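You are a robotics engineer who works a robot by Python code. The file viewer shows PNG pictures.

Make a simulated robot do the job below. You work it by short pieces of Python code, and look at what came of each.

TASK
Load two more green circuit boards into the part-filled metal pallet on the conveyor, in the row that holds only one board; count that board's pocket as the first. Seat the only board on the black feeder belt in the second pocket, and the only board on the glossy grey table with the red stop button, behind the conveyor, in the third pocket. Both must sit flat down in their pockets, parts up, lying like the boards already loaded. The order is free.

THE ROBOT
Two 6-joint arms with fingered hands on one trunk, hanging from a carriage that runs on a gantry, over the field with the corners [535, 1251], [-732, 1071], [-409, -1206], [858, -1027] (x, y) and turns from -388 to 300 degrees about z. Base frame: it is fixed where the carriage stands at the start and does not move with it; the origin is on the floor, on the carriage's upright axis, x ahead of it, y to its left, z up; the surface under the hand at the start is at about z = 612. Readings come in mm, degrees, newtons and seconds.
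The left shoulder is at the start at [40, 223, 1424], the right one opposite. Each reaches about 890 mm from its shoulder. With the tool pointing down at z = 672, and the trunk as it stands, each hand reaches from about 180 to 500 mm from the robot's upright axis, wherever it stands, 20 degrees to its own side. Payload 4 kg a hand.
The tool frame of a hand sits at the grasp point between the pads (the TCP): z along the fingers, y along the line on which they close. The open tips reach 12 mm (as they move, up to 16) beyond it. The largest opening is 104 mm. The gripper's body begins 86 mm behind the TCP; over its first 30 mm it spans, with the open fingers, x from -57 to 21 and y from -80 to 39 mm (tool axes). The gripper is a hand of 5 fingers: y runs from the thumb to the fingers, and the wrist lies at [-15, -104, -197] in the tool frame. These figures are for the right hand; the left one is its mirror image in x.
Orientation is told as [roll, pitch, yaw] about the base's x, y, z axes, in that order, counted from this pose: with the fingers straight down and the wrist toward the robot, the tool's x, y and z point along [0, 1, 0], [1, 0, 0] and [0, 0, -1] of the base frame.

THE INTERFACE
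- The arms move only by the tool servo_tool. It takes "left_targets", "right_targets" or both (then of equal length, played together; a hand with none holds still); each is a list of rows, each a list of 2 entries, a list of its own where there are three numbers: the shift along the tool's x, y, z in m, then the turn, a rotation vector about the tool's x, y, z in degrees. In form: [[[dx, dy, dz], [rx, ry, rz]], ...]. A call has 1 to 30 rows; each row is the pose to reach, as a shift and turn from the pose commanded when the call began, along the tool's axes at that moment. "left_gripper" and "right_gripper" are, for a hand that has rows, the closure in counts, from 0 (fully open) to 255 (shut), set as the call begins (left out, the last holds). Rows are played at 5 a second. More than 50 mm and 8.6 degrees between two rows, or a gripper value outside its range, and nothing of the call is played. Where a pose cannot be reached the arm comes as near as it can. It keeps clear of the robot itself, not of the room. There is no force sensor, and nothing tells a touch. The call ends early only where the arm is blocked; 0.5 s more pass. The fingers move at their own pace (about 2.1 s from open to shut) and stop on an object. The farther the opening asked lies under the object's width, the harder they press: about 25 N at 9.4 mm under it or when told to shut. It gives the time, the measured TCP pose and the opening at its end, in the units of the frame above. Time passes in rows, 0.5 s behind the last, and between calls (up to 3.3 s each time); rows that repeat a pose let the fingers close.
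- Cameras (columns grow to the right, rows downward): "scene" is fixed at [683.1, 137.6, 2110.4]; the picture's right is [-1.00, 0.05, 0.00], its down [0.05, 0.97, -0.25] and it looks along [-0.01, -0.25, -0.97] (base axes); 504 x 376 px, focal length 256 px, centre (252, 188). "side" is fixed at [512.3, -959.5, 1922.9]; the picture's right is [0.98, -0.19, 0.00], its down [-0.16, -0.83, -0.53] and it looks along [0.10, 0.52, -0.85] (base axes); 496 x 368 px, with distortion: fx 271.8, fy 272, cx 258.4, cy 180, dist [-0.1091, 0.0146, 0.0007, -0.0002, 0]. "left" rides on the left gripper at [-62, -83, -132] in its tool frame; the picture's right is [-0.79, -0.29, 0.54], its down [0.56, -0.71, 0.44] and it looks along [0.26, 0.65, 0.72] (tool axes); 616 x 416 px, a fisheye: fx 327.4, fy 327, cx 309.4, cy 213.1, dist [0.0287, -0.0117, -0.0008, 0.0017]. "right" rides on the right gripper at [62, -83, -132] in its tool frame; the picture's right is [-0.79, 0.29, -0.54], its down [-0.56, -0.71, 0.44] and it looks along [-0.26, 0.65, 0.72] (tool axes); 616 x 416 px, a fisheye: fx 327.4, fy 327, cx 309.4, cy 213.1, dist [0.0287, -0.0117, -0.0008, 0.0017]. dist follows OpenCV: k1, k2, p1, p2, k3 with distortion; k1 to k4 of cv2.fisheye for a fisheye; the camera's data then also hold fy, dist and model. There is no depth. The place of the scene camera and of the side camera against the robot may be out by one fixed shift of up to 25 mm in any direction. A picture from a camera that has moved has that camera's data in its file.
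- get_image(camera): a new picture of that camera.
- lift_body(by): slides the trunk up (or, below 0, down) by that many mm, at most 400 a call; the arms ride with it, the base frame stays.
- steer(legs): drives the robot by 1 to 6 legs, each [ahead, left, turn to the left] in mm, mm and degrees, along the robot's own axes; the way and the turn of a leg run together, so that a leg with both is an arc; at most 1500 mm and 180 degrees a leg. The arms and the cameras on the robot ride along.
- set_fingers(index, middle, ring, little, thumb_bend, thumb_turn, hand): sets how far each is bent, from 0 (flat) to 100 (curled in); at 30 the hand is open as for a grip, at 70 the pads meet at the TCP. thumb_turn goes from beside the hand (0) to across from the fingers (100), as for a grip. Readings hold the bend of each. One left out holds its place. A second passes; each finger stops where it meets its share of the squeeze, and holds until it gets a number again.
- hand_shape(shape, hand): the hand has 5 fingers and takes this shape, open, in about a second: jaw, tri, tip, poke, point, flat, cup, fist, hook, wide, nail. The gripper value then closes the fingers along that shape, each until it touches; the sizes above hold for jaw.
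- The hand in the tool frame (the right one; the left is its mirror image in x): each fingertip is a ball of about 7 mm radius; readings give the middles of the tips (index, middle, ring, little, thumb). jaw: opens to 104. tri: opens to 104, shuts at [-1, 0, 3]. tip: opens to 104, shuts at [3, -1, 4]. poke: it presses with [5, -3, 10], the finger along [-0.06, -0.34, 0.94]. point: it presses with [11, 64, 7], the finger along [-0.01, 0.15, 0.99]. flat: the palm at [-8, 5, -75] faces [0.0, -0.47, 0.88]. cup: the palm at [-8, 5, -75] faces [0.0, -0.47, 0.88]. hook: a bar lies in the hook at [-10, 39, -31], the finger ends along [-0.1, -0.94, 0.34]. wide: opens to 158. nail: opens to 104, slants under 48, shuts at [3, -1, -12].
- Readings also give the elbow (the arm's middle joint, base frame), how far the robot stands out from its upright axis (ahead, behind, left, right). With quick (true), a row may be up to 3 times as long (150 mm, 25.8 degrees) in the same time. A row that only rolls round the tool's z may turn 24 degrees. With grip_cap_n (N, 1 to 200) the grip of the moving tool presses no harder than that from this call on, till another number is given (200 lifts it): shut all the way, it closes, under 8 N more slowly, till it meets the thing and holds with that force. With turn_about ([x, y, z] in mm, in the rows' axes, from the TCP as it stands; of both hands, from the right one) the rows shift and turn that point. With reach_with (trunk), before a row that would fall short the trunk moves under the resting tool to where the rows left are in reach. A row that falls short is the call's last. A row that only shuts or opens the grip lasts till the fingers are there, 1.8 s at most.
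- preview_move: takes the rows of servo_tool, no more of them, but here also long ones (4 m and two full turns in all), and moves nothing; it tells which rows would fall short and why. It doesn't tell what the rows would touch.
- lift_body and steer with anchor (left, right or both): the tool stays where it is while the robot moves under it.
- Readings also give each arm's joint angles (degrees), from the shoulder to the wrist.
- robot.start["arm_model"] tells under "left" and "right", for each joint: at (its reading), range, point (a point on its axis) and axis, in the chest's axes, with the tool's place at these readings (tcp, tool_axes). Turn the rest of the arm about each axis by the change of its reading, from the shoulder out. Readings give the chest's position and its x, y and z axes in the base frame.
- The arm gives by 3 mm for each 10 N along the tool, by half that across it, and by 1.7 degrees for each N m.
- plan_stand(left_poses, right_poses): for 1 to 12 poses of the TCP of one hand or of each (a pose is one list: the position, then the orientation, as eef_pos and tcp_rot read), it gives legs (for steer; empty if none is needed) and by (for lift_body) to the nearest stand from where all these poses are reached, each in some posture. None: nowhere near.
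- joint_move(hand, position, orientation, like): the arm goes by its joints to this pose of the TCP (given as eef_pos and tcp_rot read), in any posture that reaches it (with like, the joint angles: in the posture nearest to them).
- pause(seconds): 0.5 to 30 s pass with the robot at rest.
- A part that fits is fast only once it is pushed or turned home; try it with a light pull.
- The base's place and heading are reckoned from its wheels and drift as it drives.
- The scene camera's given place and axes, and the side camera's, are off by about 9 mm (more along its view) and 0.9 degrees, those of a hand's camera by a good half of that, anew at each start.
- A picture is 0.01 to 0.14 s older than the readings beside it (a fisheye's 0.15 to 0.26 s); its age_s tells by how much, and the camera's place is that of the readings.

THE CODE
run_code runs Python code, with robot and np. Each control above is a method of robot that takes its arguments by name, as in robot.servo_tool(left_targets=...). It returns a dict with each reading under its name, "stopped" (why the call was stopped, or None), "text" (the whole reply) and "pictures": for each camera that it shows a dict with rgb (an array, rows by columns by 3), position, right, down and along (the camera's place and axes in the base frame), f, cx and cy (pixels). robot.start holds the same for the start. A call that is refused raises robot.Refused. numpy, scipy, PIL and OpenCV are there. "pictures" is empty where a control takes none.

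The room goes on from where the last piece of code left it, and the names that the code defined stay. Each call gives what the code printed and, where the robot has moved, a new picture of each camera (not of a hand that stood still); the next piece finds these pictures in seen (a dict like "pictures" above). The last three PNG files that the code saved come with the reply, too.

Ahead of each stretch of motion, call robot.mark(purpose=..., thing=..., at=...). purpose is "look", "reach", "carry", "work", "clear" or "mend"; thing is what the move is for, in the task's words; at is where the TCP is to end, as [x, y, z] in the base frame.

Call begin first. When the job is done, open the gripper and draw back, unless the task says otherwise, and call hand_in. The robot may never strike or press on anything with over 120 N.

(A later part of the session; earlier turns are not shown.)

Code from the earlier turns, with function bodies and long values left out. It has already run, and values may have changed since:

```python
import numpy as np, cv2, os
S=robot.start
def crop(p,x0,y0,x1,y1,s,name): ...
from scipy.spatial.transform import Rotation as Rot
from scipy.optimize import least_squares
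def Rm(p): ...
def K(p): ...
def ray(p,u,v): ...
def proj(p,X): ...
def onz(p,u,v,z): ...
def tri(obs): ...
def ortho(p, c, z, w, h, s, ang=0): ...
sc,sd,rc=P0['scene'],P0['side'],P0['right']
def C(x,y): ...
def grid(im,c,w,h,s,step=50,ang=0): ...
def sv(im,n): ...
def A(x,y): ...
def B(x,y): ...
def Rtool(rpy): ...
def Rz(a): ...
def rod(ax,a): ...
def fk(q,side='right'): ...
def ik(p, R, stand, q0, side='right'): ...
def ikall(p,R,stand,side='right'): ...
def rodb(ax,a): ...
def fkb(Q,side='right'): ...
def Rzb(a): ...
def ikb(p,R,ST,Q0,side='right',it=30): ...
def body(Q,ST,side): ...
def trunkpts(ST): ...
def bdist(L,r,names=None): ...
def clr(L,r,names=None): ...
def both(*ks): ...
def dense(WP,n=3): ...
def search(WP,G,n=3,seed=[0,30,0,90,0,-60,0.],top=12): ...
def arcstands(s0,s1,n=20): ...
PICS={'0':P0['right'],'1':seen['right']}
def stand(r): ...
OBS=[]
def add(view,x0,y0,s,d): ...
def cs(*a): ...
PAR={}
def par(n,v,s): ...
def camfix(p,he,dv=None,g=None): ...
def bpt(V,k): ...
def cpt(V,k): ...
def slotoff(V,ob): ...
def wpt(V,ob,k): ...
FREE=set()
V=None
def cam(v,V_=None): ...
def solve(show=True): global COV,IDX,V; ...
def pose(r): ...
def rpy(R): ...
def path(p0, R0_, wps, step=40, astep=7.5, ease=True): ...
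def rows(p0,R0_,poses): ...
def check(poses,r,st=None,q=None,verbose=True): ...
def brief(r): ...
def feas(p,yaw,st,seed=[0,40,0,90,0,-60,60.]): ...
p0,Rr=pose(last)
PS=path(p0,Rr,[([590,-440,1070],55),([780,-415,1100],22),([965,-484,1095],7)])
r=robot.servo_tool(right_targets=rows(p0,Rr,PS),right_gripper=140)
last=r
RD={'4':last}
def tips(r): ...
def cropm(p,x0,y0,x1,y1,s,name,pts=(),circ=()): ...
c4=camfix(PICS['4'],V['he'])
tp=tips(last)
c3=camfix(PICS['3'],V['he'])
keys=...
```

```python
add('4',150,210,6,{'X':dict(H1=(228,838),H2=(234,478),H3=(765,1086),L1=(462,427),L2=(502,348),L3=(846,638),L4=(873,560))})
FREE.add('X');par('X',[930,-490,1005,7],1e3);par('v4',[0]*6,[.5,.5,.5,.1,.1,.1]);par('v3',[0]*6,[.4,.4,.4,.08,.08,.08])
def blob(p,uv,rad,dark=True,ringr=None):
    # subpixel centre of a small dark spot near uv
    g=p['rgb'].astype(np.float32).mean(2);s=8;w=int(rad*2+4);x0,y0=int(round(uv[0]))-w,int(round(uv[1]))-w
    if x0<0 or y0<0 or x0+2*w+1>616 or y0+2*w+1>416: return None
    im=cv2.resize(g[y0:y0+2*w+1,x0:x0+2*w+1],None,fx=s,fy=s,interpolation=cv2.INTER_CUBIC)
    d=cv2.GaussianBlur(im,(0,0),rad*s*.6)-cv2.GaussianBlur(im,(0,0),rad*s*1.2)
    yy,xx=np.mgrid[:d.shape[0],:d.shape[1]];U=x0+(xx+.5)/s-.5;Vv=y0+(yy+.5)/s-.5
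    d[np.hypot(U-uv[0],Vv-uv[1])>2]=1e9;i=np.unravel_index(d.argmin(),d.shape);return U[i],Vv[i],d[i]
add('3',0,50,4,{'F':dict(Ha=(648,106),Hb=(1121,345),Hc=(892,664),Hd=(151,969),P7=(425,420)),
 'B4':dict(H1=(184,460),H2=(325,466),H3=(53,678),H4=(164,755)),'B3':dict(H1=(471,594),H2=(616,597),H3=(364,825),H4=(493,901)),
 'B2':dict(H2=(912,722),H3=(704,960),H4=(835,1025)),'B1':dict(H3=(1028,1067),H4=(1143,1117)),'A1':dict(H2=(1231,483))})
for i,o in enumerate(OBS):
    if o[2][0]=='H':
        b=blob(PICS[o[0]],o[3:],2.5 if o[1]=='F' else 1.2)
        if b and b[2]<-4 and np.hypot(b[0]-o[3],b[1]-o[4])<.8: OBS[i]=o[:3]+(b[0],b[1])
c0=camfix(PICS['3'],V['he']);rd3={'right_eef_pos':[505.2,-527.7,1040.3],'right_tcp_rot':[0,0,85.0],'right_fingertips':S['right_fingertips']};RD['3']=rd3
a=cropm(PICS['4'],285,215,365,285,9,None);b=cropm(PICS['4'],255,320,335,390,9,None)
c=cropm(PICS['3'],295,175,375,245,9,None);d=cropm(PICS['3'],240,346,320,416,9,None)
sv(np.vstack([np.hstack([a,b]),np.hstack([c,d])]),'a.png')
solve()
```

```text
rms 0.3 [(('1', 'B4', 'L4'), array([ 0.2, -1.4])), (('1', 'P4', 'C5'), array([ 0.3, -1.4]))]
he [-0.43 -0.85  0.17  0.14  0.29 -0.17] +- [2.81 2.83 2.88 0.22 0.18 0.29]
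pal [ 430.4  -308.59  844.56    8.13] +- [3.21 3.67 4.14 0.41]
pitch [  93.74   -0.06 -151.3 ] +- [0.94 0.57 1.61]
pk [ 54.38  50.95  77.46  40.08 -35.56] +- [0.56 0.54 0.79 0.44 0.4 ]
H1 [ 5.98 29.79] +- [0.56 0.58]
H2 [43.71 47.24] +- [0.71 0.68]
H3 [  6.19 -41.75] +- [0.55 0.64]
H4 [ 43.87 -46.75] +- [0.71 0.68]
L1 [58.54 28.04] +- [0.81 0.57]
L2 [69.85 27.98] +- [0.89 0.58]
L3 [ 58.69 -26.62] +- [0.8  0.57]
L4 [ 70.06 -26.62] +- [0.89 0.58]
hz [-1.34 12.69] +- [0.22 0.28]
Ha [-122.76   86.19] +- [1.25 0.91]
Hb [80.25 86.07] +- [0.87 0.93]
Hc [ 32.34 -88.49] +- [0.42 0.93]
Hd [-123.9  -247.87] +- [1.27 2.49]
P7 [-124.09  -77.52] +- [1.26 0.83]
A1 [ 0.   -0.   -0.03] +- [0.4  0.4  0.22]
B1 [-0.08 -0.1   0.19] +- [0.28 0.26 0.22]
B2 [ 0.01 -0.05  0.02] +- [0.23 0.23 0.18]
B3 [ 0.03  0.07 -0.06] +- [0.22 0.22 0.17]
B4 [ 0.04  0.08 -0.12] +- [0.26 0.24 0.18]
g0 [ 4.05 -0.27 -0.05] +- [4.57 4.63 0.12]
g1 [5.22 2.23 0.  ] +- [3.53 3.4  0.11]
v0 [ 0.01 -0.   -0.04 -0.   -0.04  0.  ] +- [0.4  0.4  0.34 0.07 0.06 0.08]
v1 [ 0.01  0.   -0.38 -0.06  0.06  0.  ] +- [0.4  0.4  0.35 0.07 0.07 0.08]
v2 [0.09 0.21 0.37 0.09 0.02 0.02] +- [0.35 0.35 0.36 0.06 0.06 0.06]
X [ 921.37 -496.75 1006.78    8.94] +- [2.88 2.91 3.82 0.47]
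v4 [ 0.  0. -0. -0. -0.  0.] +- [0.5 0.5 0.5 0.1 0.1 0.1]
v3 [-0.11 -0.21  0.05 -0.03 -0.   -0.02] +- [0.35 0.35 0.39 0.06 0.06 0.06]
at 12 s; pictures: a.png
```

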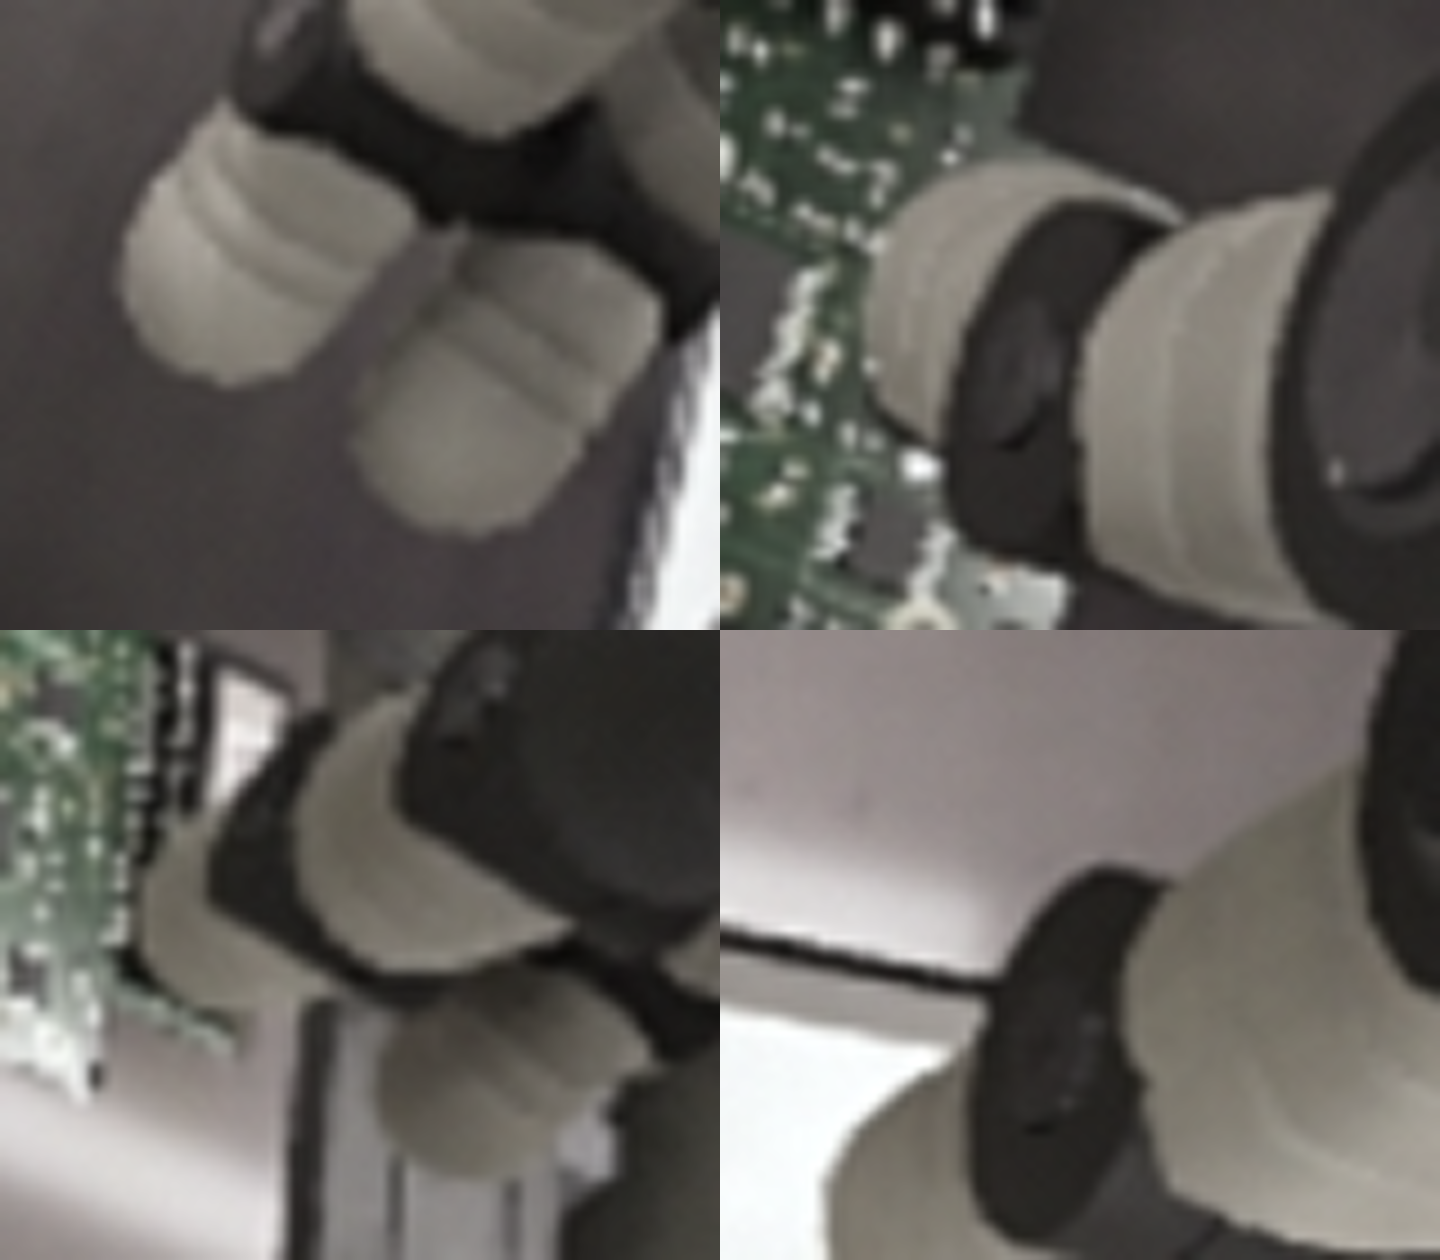

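```python
TIP=[('4',0,310.0,245.3),('4',1,335.9,262.3),('4',2,285.1,352.3),('3',0,320.3,206.0),('3',1,347.1,225.1),('3',2,267.1,407.8)]
for v,i,u,w in TIP:
    t=tips(RD[v])[i];print(v,i,proj(PICS[v],t)[0],(u,w),'dist',np.linalg.norm(t-PICS[v]['position']).round())
for v in '34':
    p,R=pose(RD[v]);print(R.T@(PICS[v]['position']-p))
def solve(show=True):
    global V,COV,IDX
    names=list(PAR);x0=np.concatenate([(V[n] if V and n in V else PAR[n][0]) for n in names]);xp=np.concatenate([PAR[n][0] for n in names]);sg=np.concatenate([PAR[n][1] for n in names])
    IDX={};i=0
    for n in names: IDX[n]=slice(i,i+len(PAR[n][0]));i+=len(PAR[n][0])
    views=sorted({o[0] for o in OBS});byv={v:[o for o in OBS if o[0]==v] for v in views};keys={(o[1],o[2]) for o in OBS}
    TP=[(v,tips(RD[v])[i],np.array([u,w]),2. if i<2 else 3.) for v,i,u,w in TIP]
    def res(x):
        W={n:x[IDX[n]] for n in names};PT={k:wpt(W,*k) for k in keys};out=[]
        for v in views:
            out.append((proj(cam(v,W),[PT[o[1],o[2]] for o in byv[v]])-np.array([o[3:] for o in byv[v]])).ravel()/.35)
        for v,t,uv,s in TP: out.append((proj(camfix(PICS[v],W['he']),t)[0]-uv)/s)
        return np.concatenate(out+[(x-xp)/sg])
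    r=least_squares(res,x0,loss='soft_l1',f_scale=2,x_scale='jac',max_nfev=30)
    V={n:r.x[IDX[n]] for n in names};COV=np.linalg.inv(r.jac.T@r.jac);sdv=np.sqrt(np.diag(COV))
    e=r.fun[:2*len(OBS)].reshape(-1,2)*.35;oo=[o for v in views for o in byv[v]]
    print('rms',np.sqrt((e**2).mean()).round(2),[(o[:3],x.round(1)) for o,x in zip(oo,e) if np.abs(x).max()>1])
    print('tips',r.fun[2*len(OBS):2*len(OBS)+2*len(TP)].round(1))
    with np.printoptions(precision=2):
        for n in names:
            if show is True or n in show: print(n,V[n],'+-',sdv[IDX[n]])
solve(['he','pal','pitch','X','hz','L1','L4','g0','g1'])
```

```text
4 0 [306.6 227.9] (310.0, 245.3) dist 185.0
4 1 [330.7 246.5] (335.9, 262.3) dist 191.0
4 2 [280.7 331.5] (285.1, 352.3) dist 157.0
3 0 [319.  192.2] (320.3, 206.0) dist 202.0
3 1 [344.2 210.7] (347.1, 225.1) dist 210.0
3 2 [266.3 388.4] (267.1, 407.8) dist 150.0
[  60.2  -83.4 -133.3]
[  59.1  -82.5 -133. ]
rms 0.3 [(('1', 'B4', 'L4'), array([ 0.2, -1.4])), (('1', 'P4', 'C5'), array([ 0.3, -1.4]))]
tips [-0.3 -0.7 -1.2  0.  -0.4 -0.6  0.7  0.3 -0.1 -0.1  0.9  0.1]
he [-2.4  -8.17  2.43  0.22  0.23 -0.27] +- [0.68 0.96 1.9  0.21 0.17 0.27]
pal [ 425.24 -303.37  846.25    8.27] +- [1.62 3.09 3.1  0.38]
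pitch [  93.34   -0.07 -150.66] +- [0.93 0.57 1.59]
L1 [58.31 27.92] +- [0.8  0.57]
L4 [ 69.77 -26.5 ] +- [0.88 0.57]
hz [-1.33 12.63] +- [0.22 0.28]
g0 [-6.18 -0.72 -0.05] +- [2.79 3.62 0.12]
g1 [-2.15  0.27  0.  ] +- [2.47 2.46 0.11]
X [ 926.72 -490.6  1008.19    9.08] +- [1.49 1.35 2.69 0.44]
at 12 s; pictures: none, as the robot has not moved
```

```python
def bframe(ob):
    if ob in FREE: return Rz(V[ob][3]),V[ob][:3]
    b=V[ob] if ob in V else np.zeros(3);c=np.array([35,0,0]);R=Rz(V['pal'][3]);return R@Rz(b[2]),R@(c-Rz(b[2])@c+[b[0],b[1],0]+slotoff(V,ob))+V['pal'][:3]
def bcam(v,ob):
    R,t=bframe(ob);q=cam(v);q['position']=R.T@(q['position']-t)
    for k in('right','down','along'): q[k]=R.T@q[k]
    return q
def O(v,ob,x0,y0,s,x,y): return (bcam(v,ob),x0+(x+.5)/s-.5,y0+(y+.5)/s-.5)
print('low top -x+y',tri([O('4','X',150,210,6,357,428),O('1','B4',160,220,7,487,648),O('2','B4',0,90,7,592,340)]))
print('low top +x+y',tri([O('4','X',150,210,6,432,290),O('1','B4',160,220,7,580,535),O('2','B4',0,90,7,728,400),O('2','B3',0,90,7,1345,680)]))
ims=[]
for v,ob,(x0,y0) in (('2','B4',(35,125)),('2','B2',(220,200)),('4','X',(195,245)),('1','B4',(215,285))):
    p=dict(PICS[v]);p['rgb']=(255*(p['rgb']/255.)**.5).astype(np.uint8)
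    ims.append(cropm(p,x0,y0,x0+110,y0+100,7,None))
sv(np.vstack([np.hstack(ims[:2]),np.hstack(ims[2:])]),'a.png')
sv(np.hstack([grid(ortho(bcam(v,ob),(38,0),-1.33,100,130,5),(38,0),100,130,5,10) for v,ob in (('2','B3'),('4','X'),('3','B2'))]),'b.png')
```

```text
low top -x+y (array([53.4, 37.4,  6.9]), [array([0.4, 0.9]), array([-0.2,  0.2]), array([ 0.9, -0.3])])
low top +x+y (array([74.1, 37.8,  6.2]), [array([-0.9,  0.3]), array([0.8, 0.2]), array([ 0.1, -0.1]), array([ 0.1, -0. ])])
at 12 s; pictures: a.png, b.png
```

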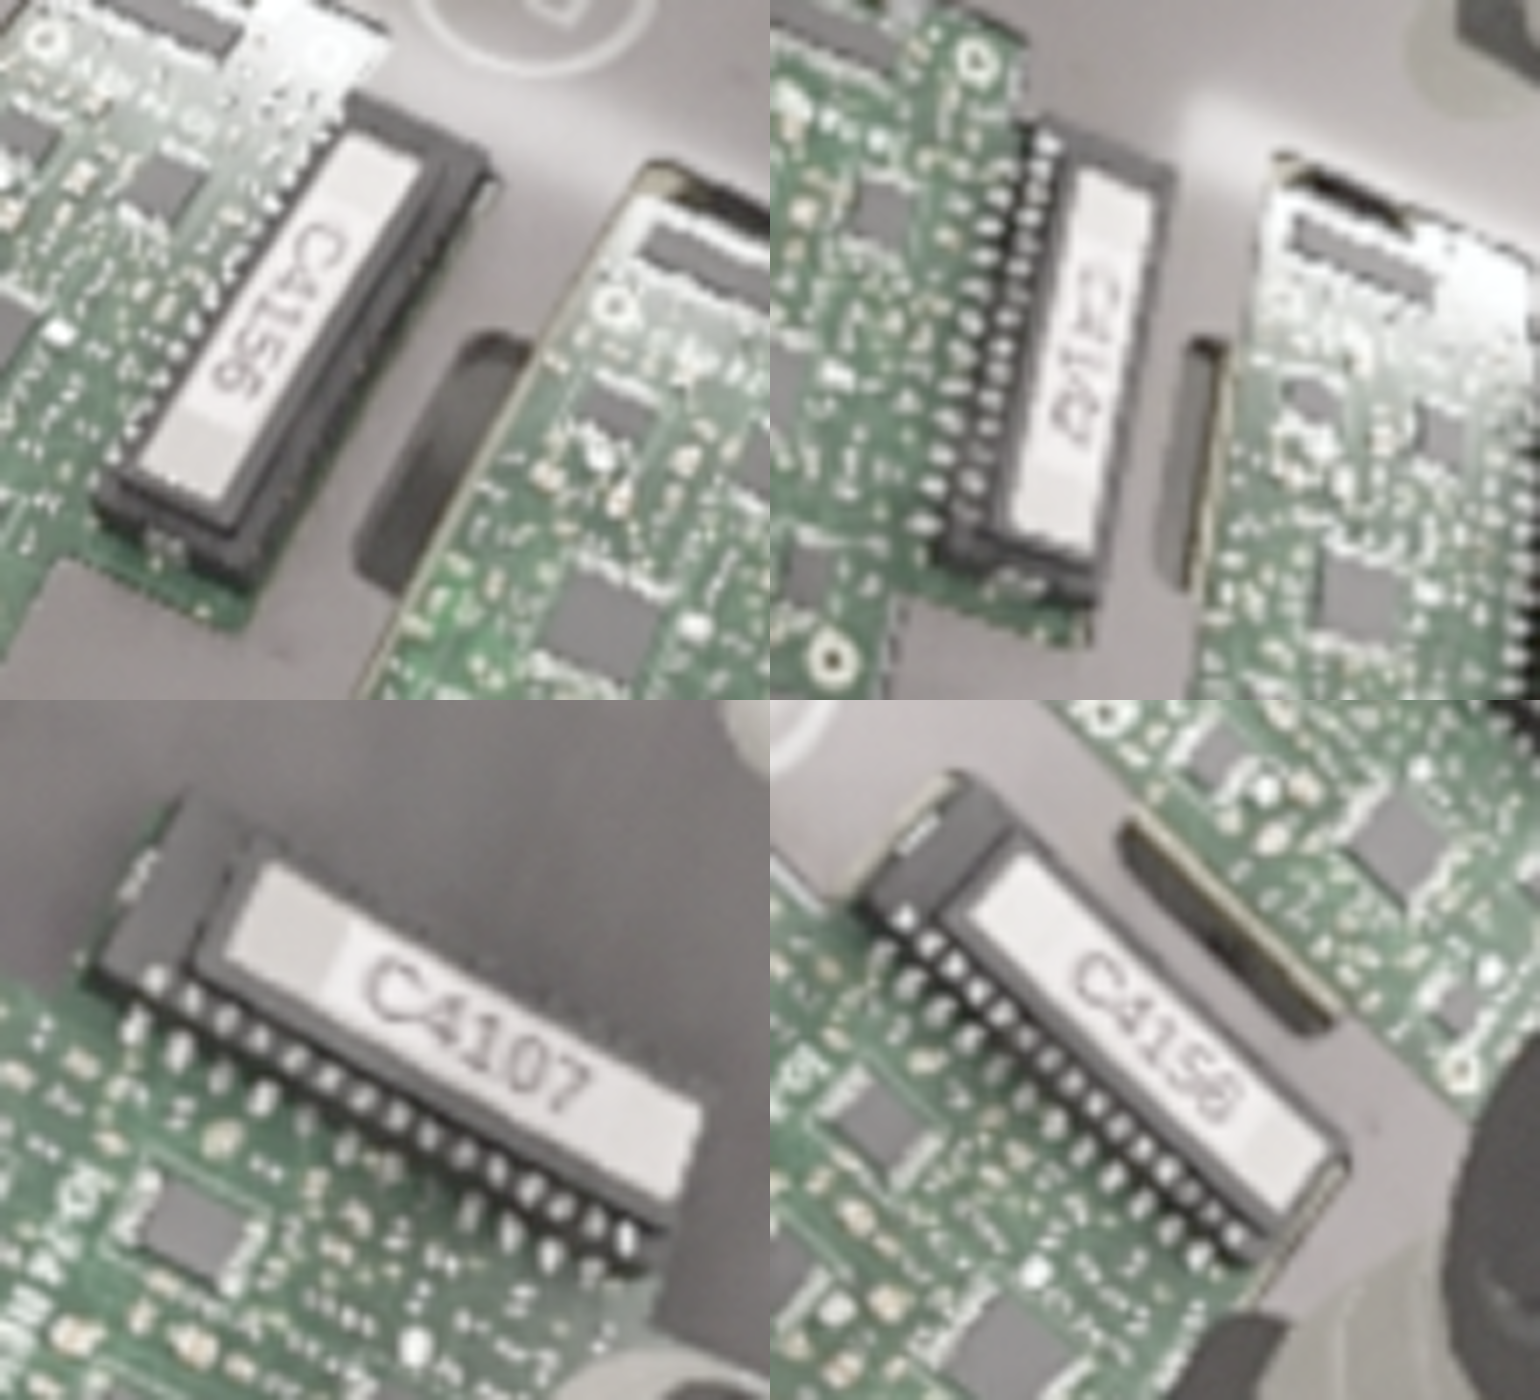

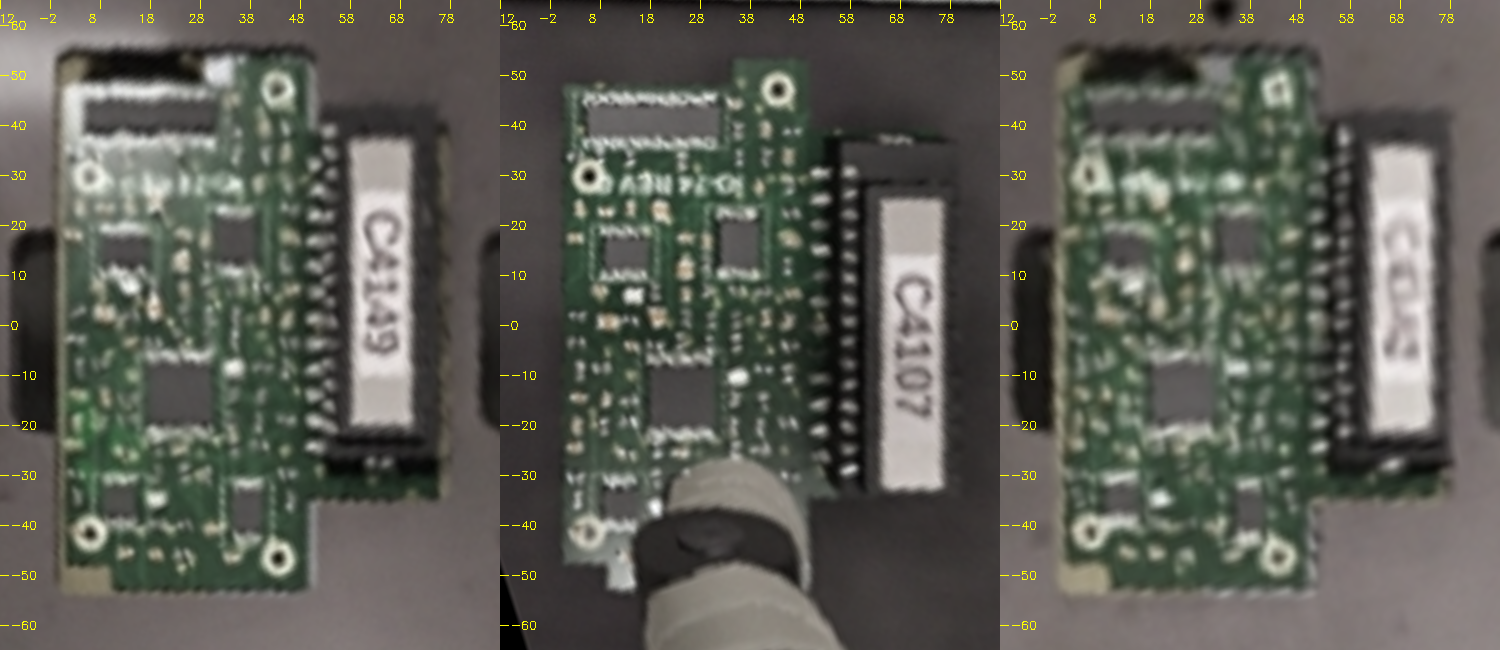

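```python
GR=np.array([63.9,3,-1.33+11.5])
Rb,tb=bframe('X');g=Rb@GR+tb;print(g,V['X'])
p0,Rr=pose(last)
robot.mark(purpose='reach',thing='board on the black feeder belt',at=g.round().tolist())
PS=path(p0,Rr,[(g+[0,0,24],V['X'][3])],step=25)
check(PS,last)
r=robot.servo_tool(right_targets=rows(p0,Rr,PS),right_gripper=160);last=r;brief(r)
```

```text
[ 989.3 -477.6 1018.4] [ 926.7 -490.6 1008.2    9.1]
[ 971. -481. 1083.] [0. 0. 8.] [ -2.  63.  64.  32. -58.  68.] err 0.0 arm 166 hand 53
[ 979. -480. 1065.] [0. 0. 8.] [  4.  59.  57.  28. -56.  62.] err 0.0 arm 147 hand 35
[ 986. -478. 1050.] [0. 0. 9.] [ 10.  56.  50.  26. -53.  57.] err 0.0 arm 132 hand 20
[ 989. -478. 1042.] [0. 0. 9.] [ 13.  55.  47.  25. -51.  55.] err 0.0 arm 125 hand 12
stopped None
clock 12.8
right_eef_pos [989.6, -475.0, 1042.7]
right_tcp_rot [0.0, 0.1, 9.0]
right_width 38.8
right_fingertips [[7.8, 26.2, 4.3], [-9.8, 27.1, 4.1], [-25.9, -6.6, -54.9], [-41.6, -10.2, -61.9], [0.3, -26.4, 2.7]]
right_bend [55.0, 55.0, 95.0, 96.0, 55.0, 100.0]
right_joint angles [13.4, 54.5, 0.0, 46.3, 24.4, -51.6, 54.4]
chest position [120.6, -759.3, 1483.6]
["right joints allow a turn about the tool's z of: [30.0, -40.0]"]
at 13 s; pictures: scene, right, side
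```

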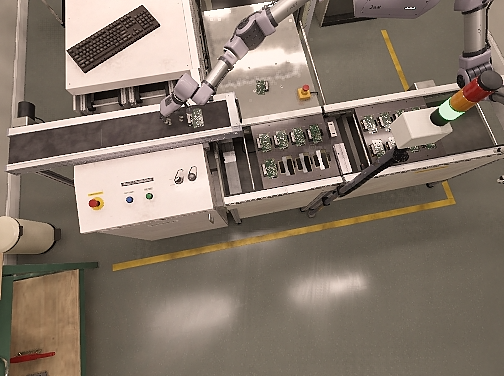

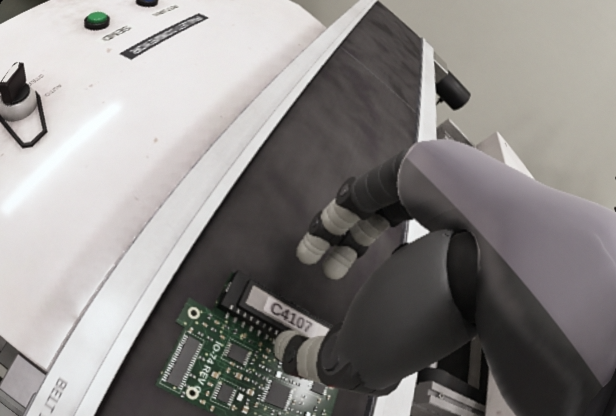

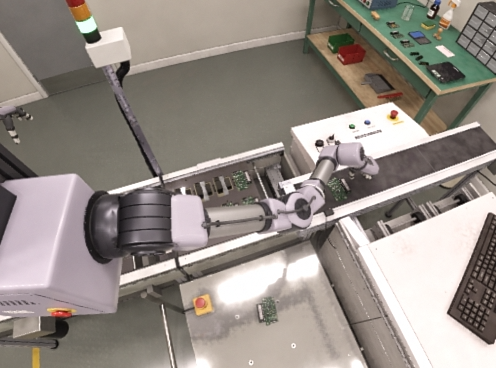

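```python
PICS['5']=seen['right'];RD['5']=last;old=dict(seen)
c5=camfix(PICS['5'],V['he'])
pr=proj(c5,[wpt(V,'X',k) for k in ('H1','H2','H3','H4','L1','L2','L3','L4')])
n=robot.get_image(camera='right');print(n['text'],n.keys())
ns=robot.get_image(camera='scene')['pictures']['scene'];nd=robot.get_image(camera='side')['pictures']['side']
sv(np.hstack([cropm(PICS['5'],140,216,370,416,3,None,pts=pr),cropm(n['pictures']['right'],140,216,370,416,3,None,pts=pr)]),'a.png')
sv(np.vstack([np.hstack([cropm(p,150,85,250,145,5,None) for p in (sc,old['scene'],ns)]),np.hstack([cropm(p,290,150,390,210,5,None) for p in (sd,old['side'],nd)])]),'b.png')
```

```text
taken dict_keys(['stopped', 'text', 'taken', 'pictures'])
at 13 s; pictures: a.png, b.png
```

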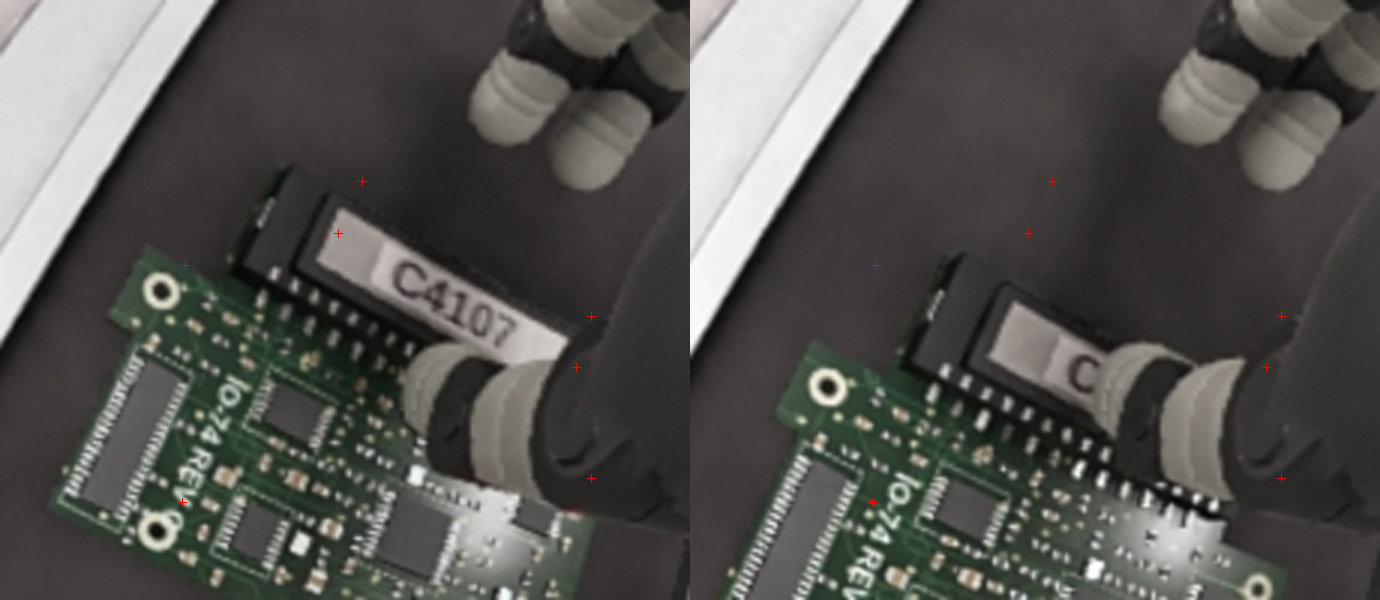

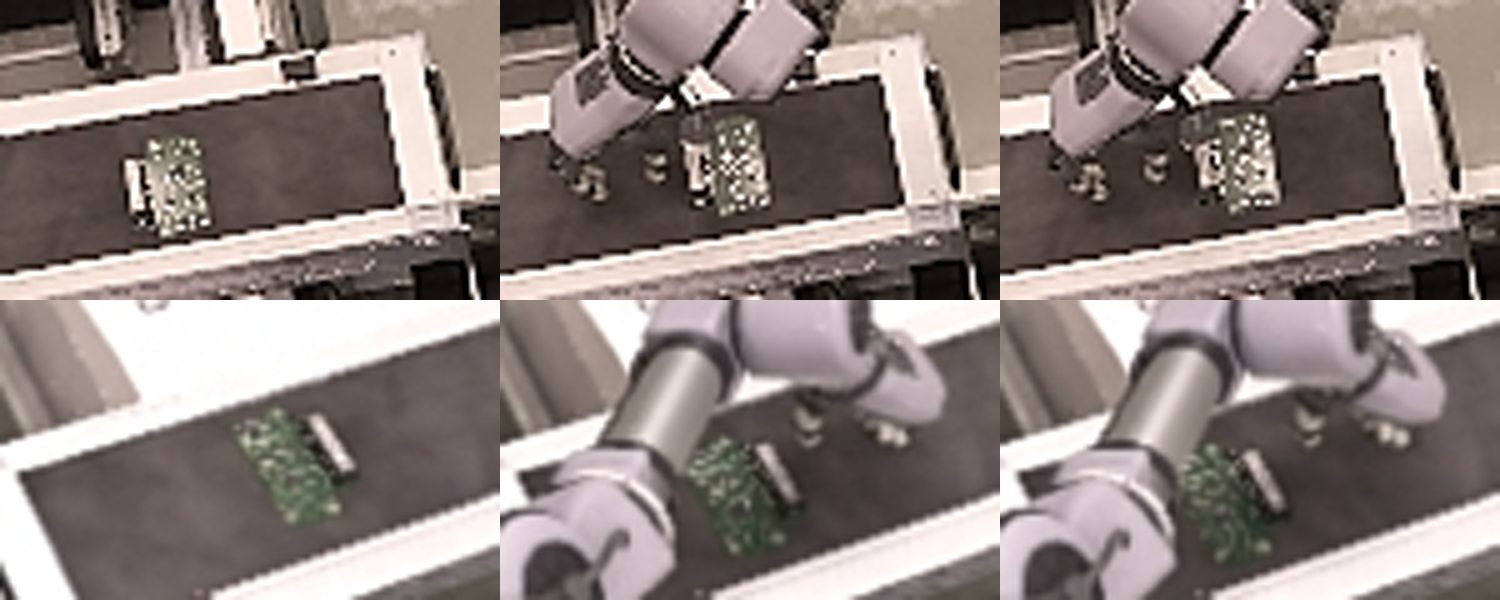

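```python
def greenpos(p,z=1017):
    im=ortho(p,(900,-495),z,420,110,1,ang=8).astype(float)
    g=np.clip(im[...,1]-im[...,0]+2,0,None)*(im[...,1]>50);g=cv2.GaussianBlur(g.mean(0)[None],(0,0),12)[0]
    return 900+(g.argmax()-210)*np.cos(np.radians(8))
print([greenpos(p) for p in (sc,old['scene'],ns)],[ (p.get('age_s')) for p in (old['scene'],ns,old['right'],n['pictures']['right'])],n['taken'])
ims=[]
for i in range(3):
    r=robot.pause(seconds=.5);p=robot.get_image(camera='scene')['pictures']['scene'];print(r['clock'],greenpos(p));ims.append(cropm(p,150,85,250,145,5,None))
last=r;brief(r)
sv(np.hstack(ims),'a.png')
```

```text
[np.float64(758.3916661699554), np.float64(758.3916661699554), np.float64(758.3916661699554)] [0.043, 0.042, 0.25, 0.25] 
13.6 758.3916661699554
14.1 758.3916661699554
14.6 758.3916661699554
stopped None
clock 14.6
right_eef_pos [989.6, -476.1, 1044.9]
right_tcp_rot [0.0, 0.0, 8.9]
right_width 38.8
right_fingertips [[7.8, 26.2, 4.3], [-9.8, 27.1, 4.1], [-25.9, -6.6, -54.9], [-41.6, -10.2, -61.9], [0.3, -26.4, 2.7]]
right_bend [55.0, 55.0, 95.0, 96.0, 55.0, 100.0]
right_joint angles [13.2, 54.6, 0.0, 46.4, 24.2, -51.6, 54.6]
chest position [120.7, -759.5, 1483.6]
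[]
at 15 s; pictures: scene, side, a.png
```

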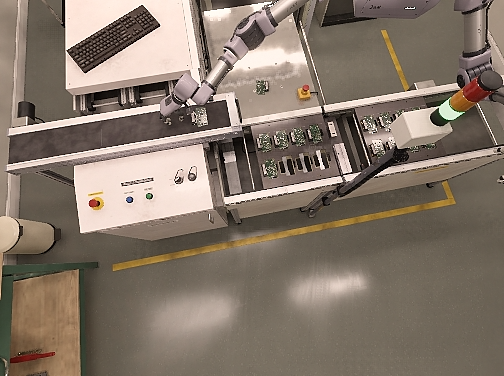

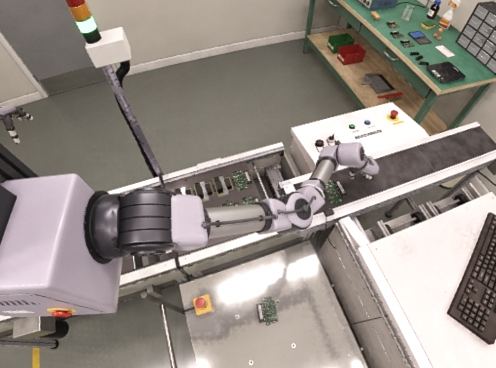

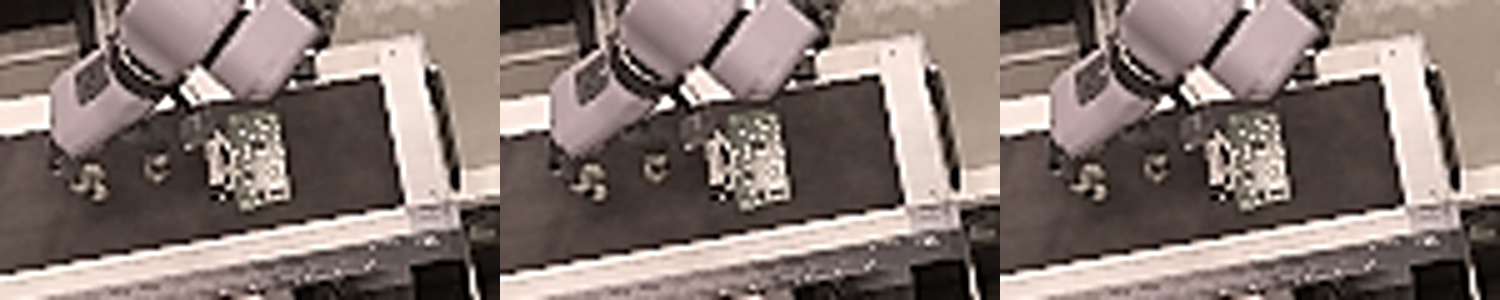

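```python
p6=robot.get_image(camera='right')['pictures']['right'];s6=robot.get_image(camera='scene')['pictures']['scene'];d6=robot.get_image(camera='side')['pictures']['side']
def st(im): 
    im=im.astype(float);return np.clip((im-50)*3,0,255).astype(np.uint8)
sv(np.vstack([st(ortho(p,(1150,-460),1015,900,160,1.6,ang=8)) for p in (sc,s6)]+[ortho(p,(1000,-480),1017,900,160,1.6,ang=8) for p in (sc,s6,sd,d6)]),'a.png')
cropm(p6,0,0,616,416,2,'b.png')
```

```text
at 15 s; pictures: a.png, b.png
```

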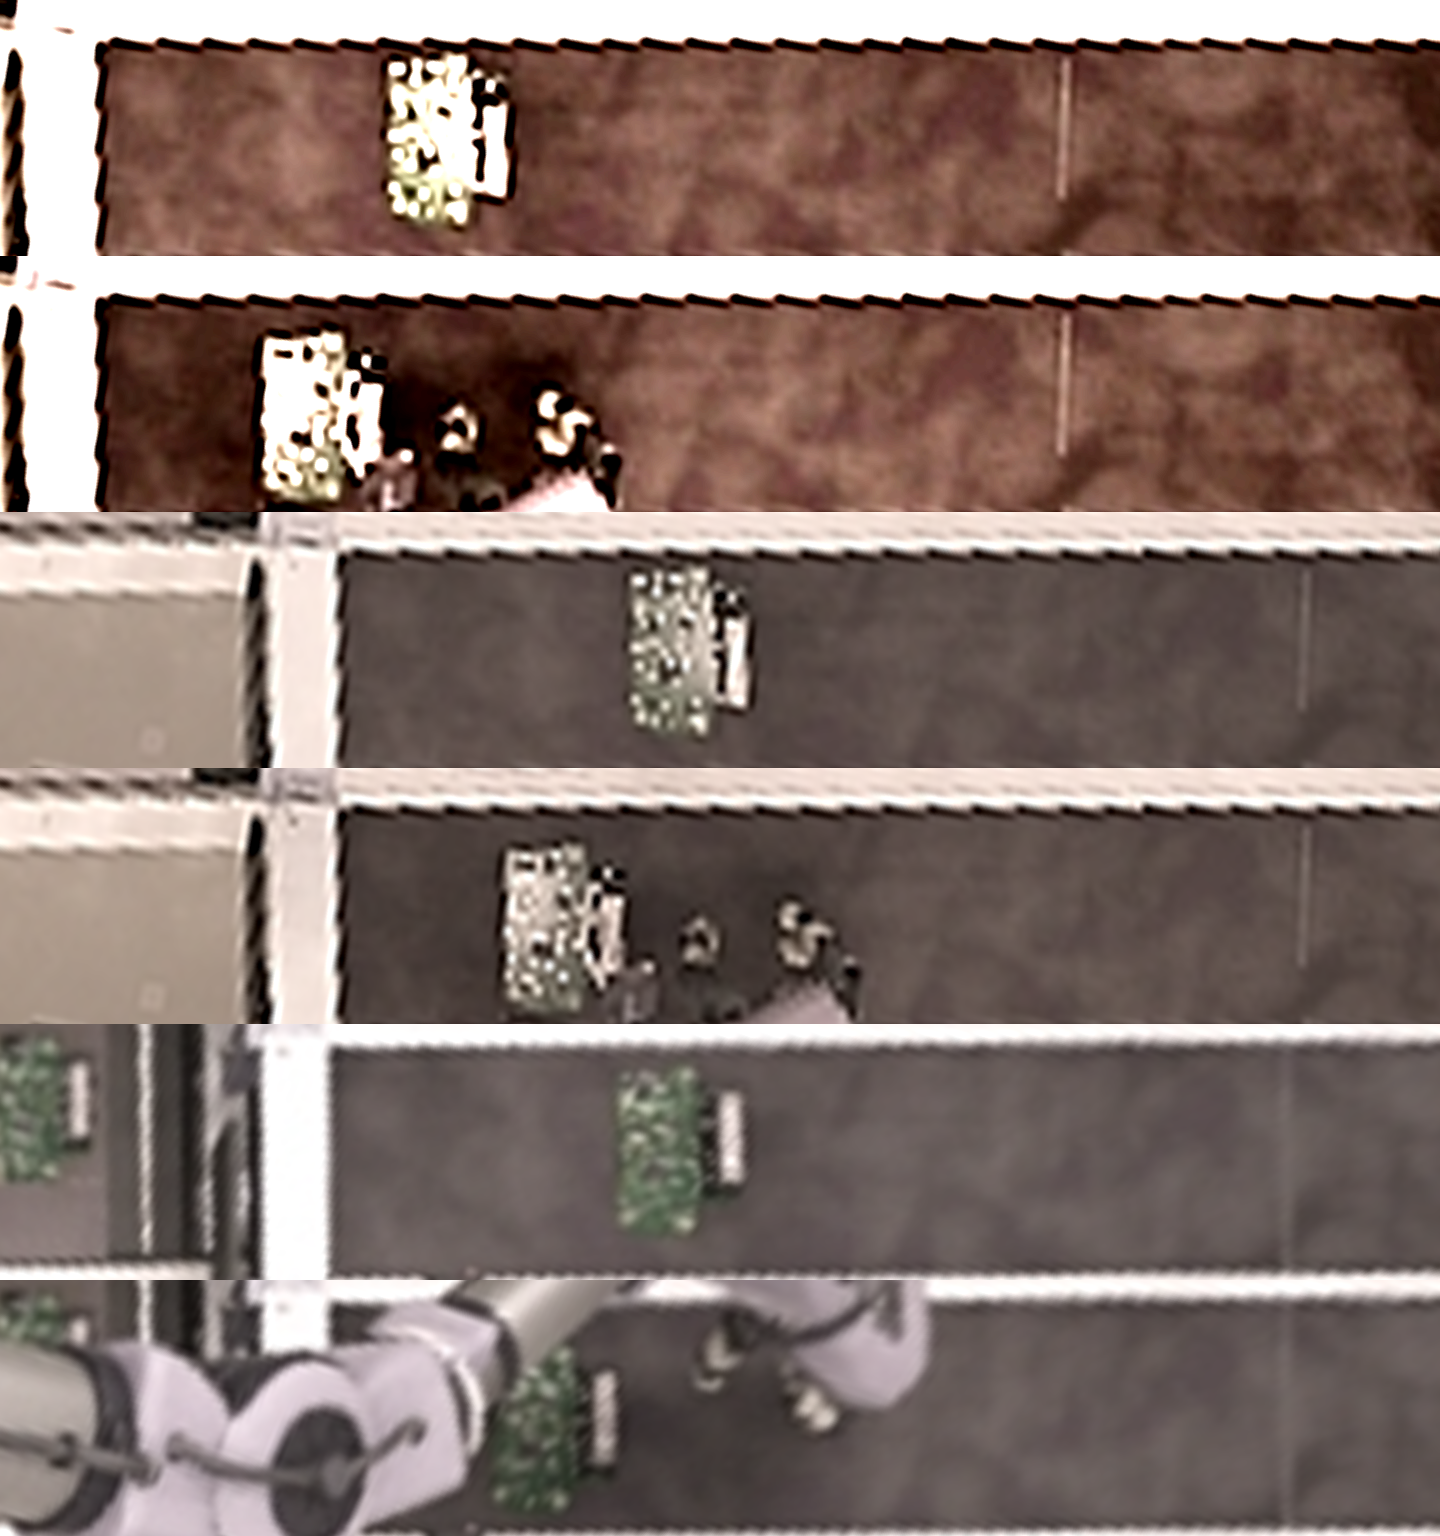

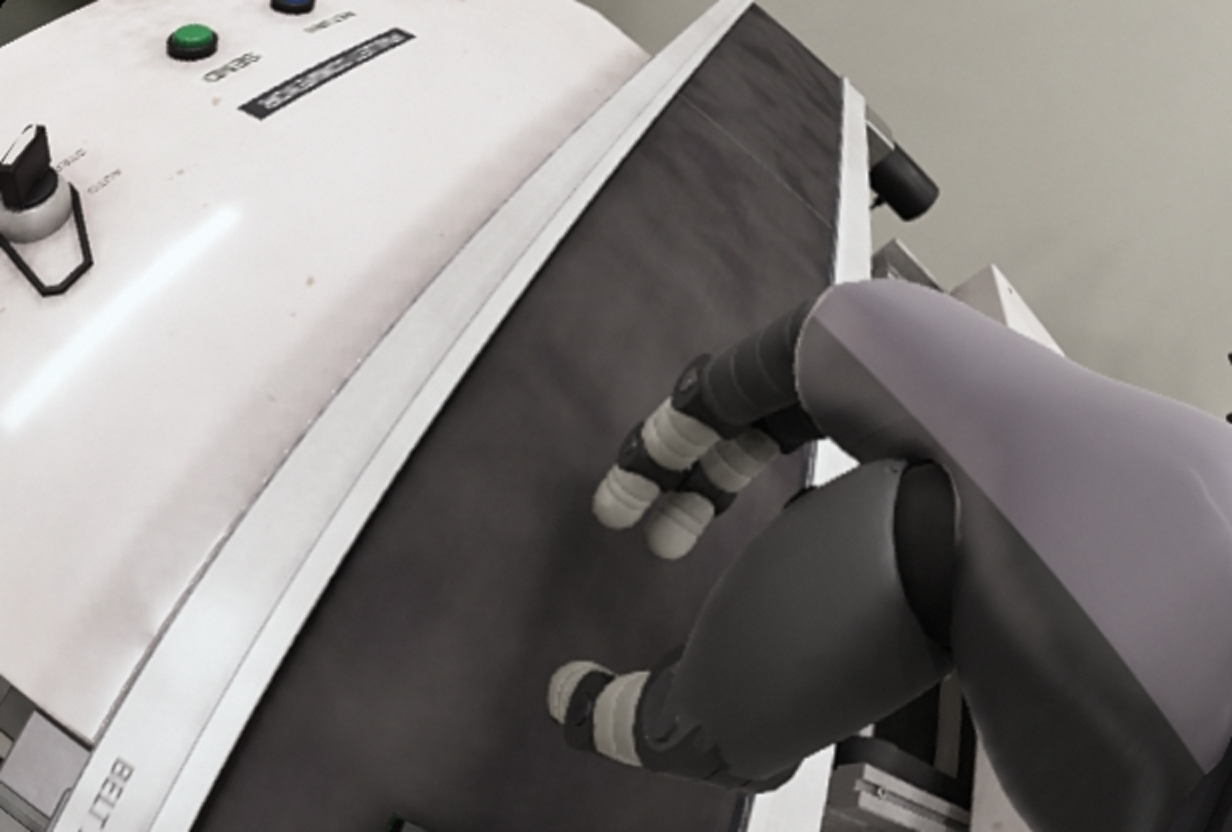

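```python
PICS['6']=p6;RD['6']=last
for v in '456':
    p,R=pose(RD[v]);s_=stand(RD[v]);a,b,_=fk(RD[v]['right_joint angles']);print(v,p,R.T@(PICS[v]['position']-p),Rz(s_[2])@a+s_[[0,1,3]],PICS[v]['position'])
g2=g+Rz(8)@[-78,-12,0]
p0,Rr=pose(last)
robot.mark(purpose='reach',thing='board on the black feeder belt',at=g2.round().tolist())
PS=path(p0,Rr,[(g2+[0,0,26],9)],step=30)
check(PS+[(g2,Rr)],last)
r=robot.servo_tool(right_targets=rows(p0,Rr,PS));last=r;brief(r)
```

```text
4 [ 966.3 -482.4 1094.2] [  59.1  -82.5 -133. ] [ 965.6 -483.2 1094.4] [ 877.3 -434.3 1227.4]
5 [ 989.6 -475.  1042.7] [  60.1  -83.1 -131.5] [ 988.7 -475.3 1043. ] [ 898.3 -428.6 1174.3]
6 [ 989.6 -476.1 1044.9] [  60.9  -82.8 -129.6] [ 989.8 -476.8 1043.7] [ 898.4 -428.7 1174.5]
[ 973. -481. 1045.] [0. 0. 9.] [  4.  57.  56.  26. -54.  62.] err 0.0 arm 127 hand 15
[ 946. -490. 1045.] [0. 0. 9.] [ -9.  61.  68.  29. -55.  73.] err 0.0 arm 127 hand 15
[ 925. -497. 1044.] [0. 0. 9.] [-18.  65.  76.  30. -55.  83.] err 0.0 arm 127 hand 14
[ 914. -500. 1044.] [0. 0. 9.] [-23.  68.  80.  30. -54.  88.] err 0.0 arm 127 hand 14
[ 914. -500. 1018.] [0. 0. 9.] [-16.  60.  74.  25. -55.  82.] err 0.0 arm 101 hand -12
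stopped None
clock 15.7
right_eef_pos [911.9, -502.8, 1041.6]
right_tcp_rot [0.0, -0.2, 8.7]
right_width 38.7
right_fingertips [[7.8, 26.2, 4.3], [-9.8, 27.1, 4.1], [-25.9, -6.6, -54.9], [-41.6, -10.2, -61.9], [0.3, -26.4, 2.7]]
right_bend [55.0, 55.0, 95.0, 96.0, 55.0, 100.0]
right_joint angles [-23.4, 67.1, 0.0, 79.5, 29.0, -54.1, 88.6]
chest position [120.7, -759.4, 1483.6]
["right joints allow a turn about the tool's z of: [70.0, -40.0]"]
at 16 s; pictures: scene, right, side
```

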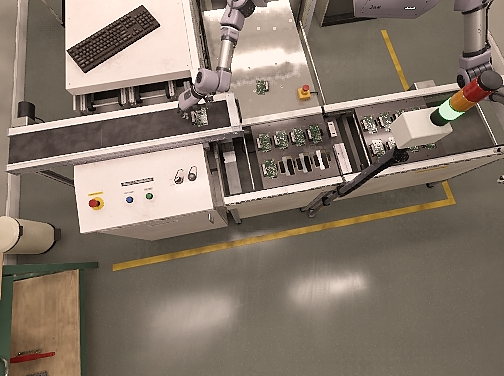

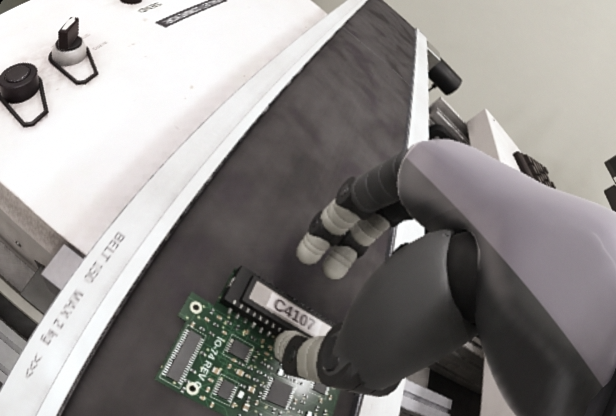

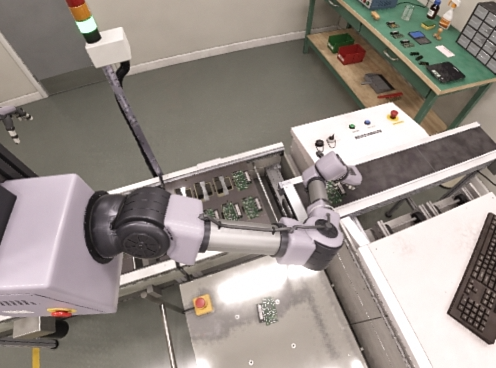

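```python
def snap(v,r=None):
    p=robot.get_image(camera='right')['pictures']['right'];PICS[v]=p;RD[v]=r or last;return p
RD['0']=S
ms=[];mr=[]
snap('7')
for v in '034567':
    p,R=pose(RD[v]) if 'right_tcp_rot' in RD[v] else None;ms.append(R.T@(PICS[v]['position']-p));mr.append(R.T@Rm(PICS[v]).T)
MP=np.mean(ms,0);MR=Rot.from_matrix(mr).mean().as_matrix();print(MP,np.std(ms,0),[np.degrees((Rot.from_matrix(MR.T@m)).magnitude()).round(2) for m in mr])
def tpose(v):
    p=PICS[v] if isinstance(v,str) else v
    R=Rot.from_matrix(Rm(p).T@MR.T).as_matrix();return p['position']-R@MP,R
for v in '4567':
    RD[v]=dict(RD[v]);RD[v]['view']=v
RD['3']['view']='3'
def tips(r):
    p,R=tpose(r['view']) if 'view' in r else pose(r);return (np.array(r['right_fingertips'])@R.T+p)[[0,1,4]]
print(tpose('7')[0],rpy(tpose('7')[1]))
cropm(PICS['7'],150,216,370,416,6,'a.png',circ=[(proj(camfix(PICS['7'],V['he']),t)[0],7*327/np.linalg.norm(t-camfix(PICS['7'],V['he'])['position'])) for t in tips(RD['7'])])
```

```text
[  60.5  -82.4 -131.7] [1.2 0.8 1.3] [np.float64(0.05), np.float64(0.12), np.float64(0.17), np.float64(0.1), np.float64(0.07), np.float64(0.12)]
[ 913.5 -503.  1040.7] [-0.  -0.2  8.8]
at 16 s; pictures: a.png
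```

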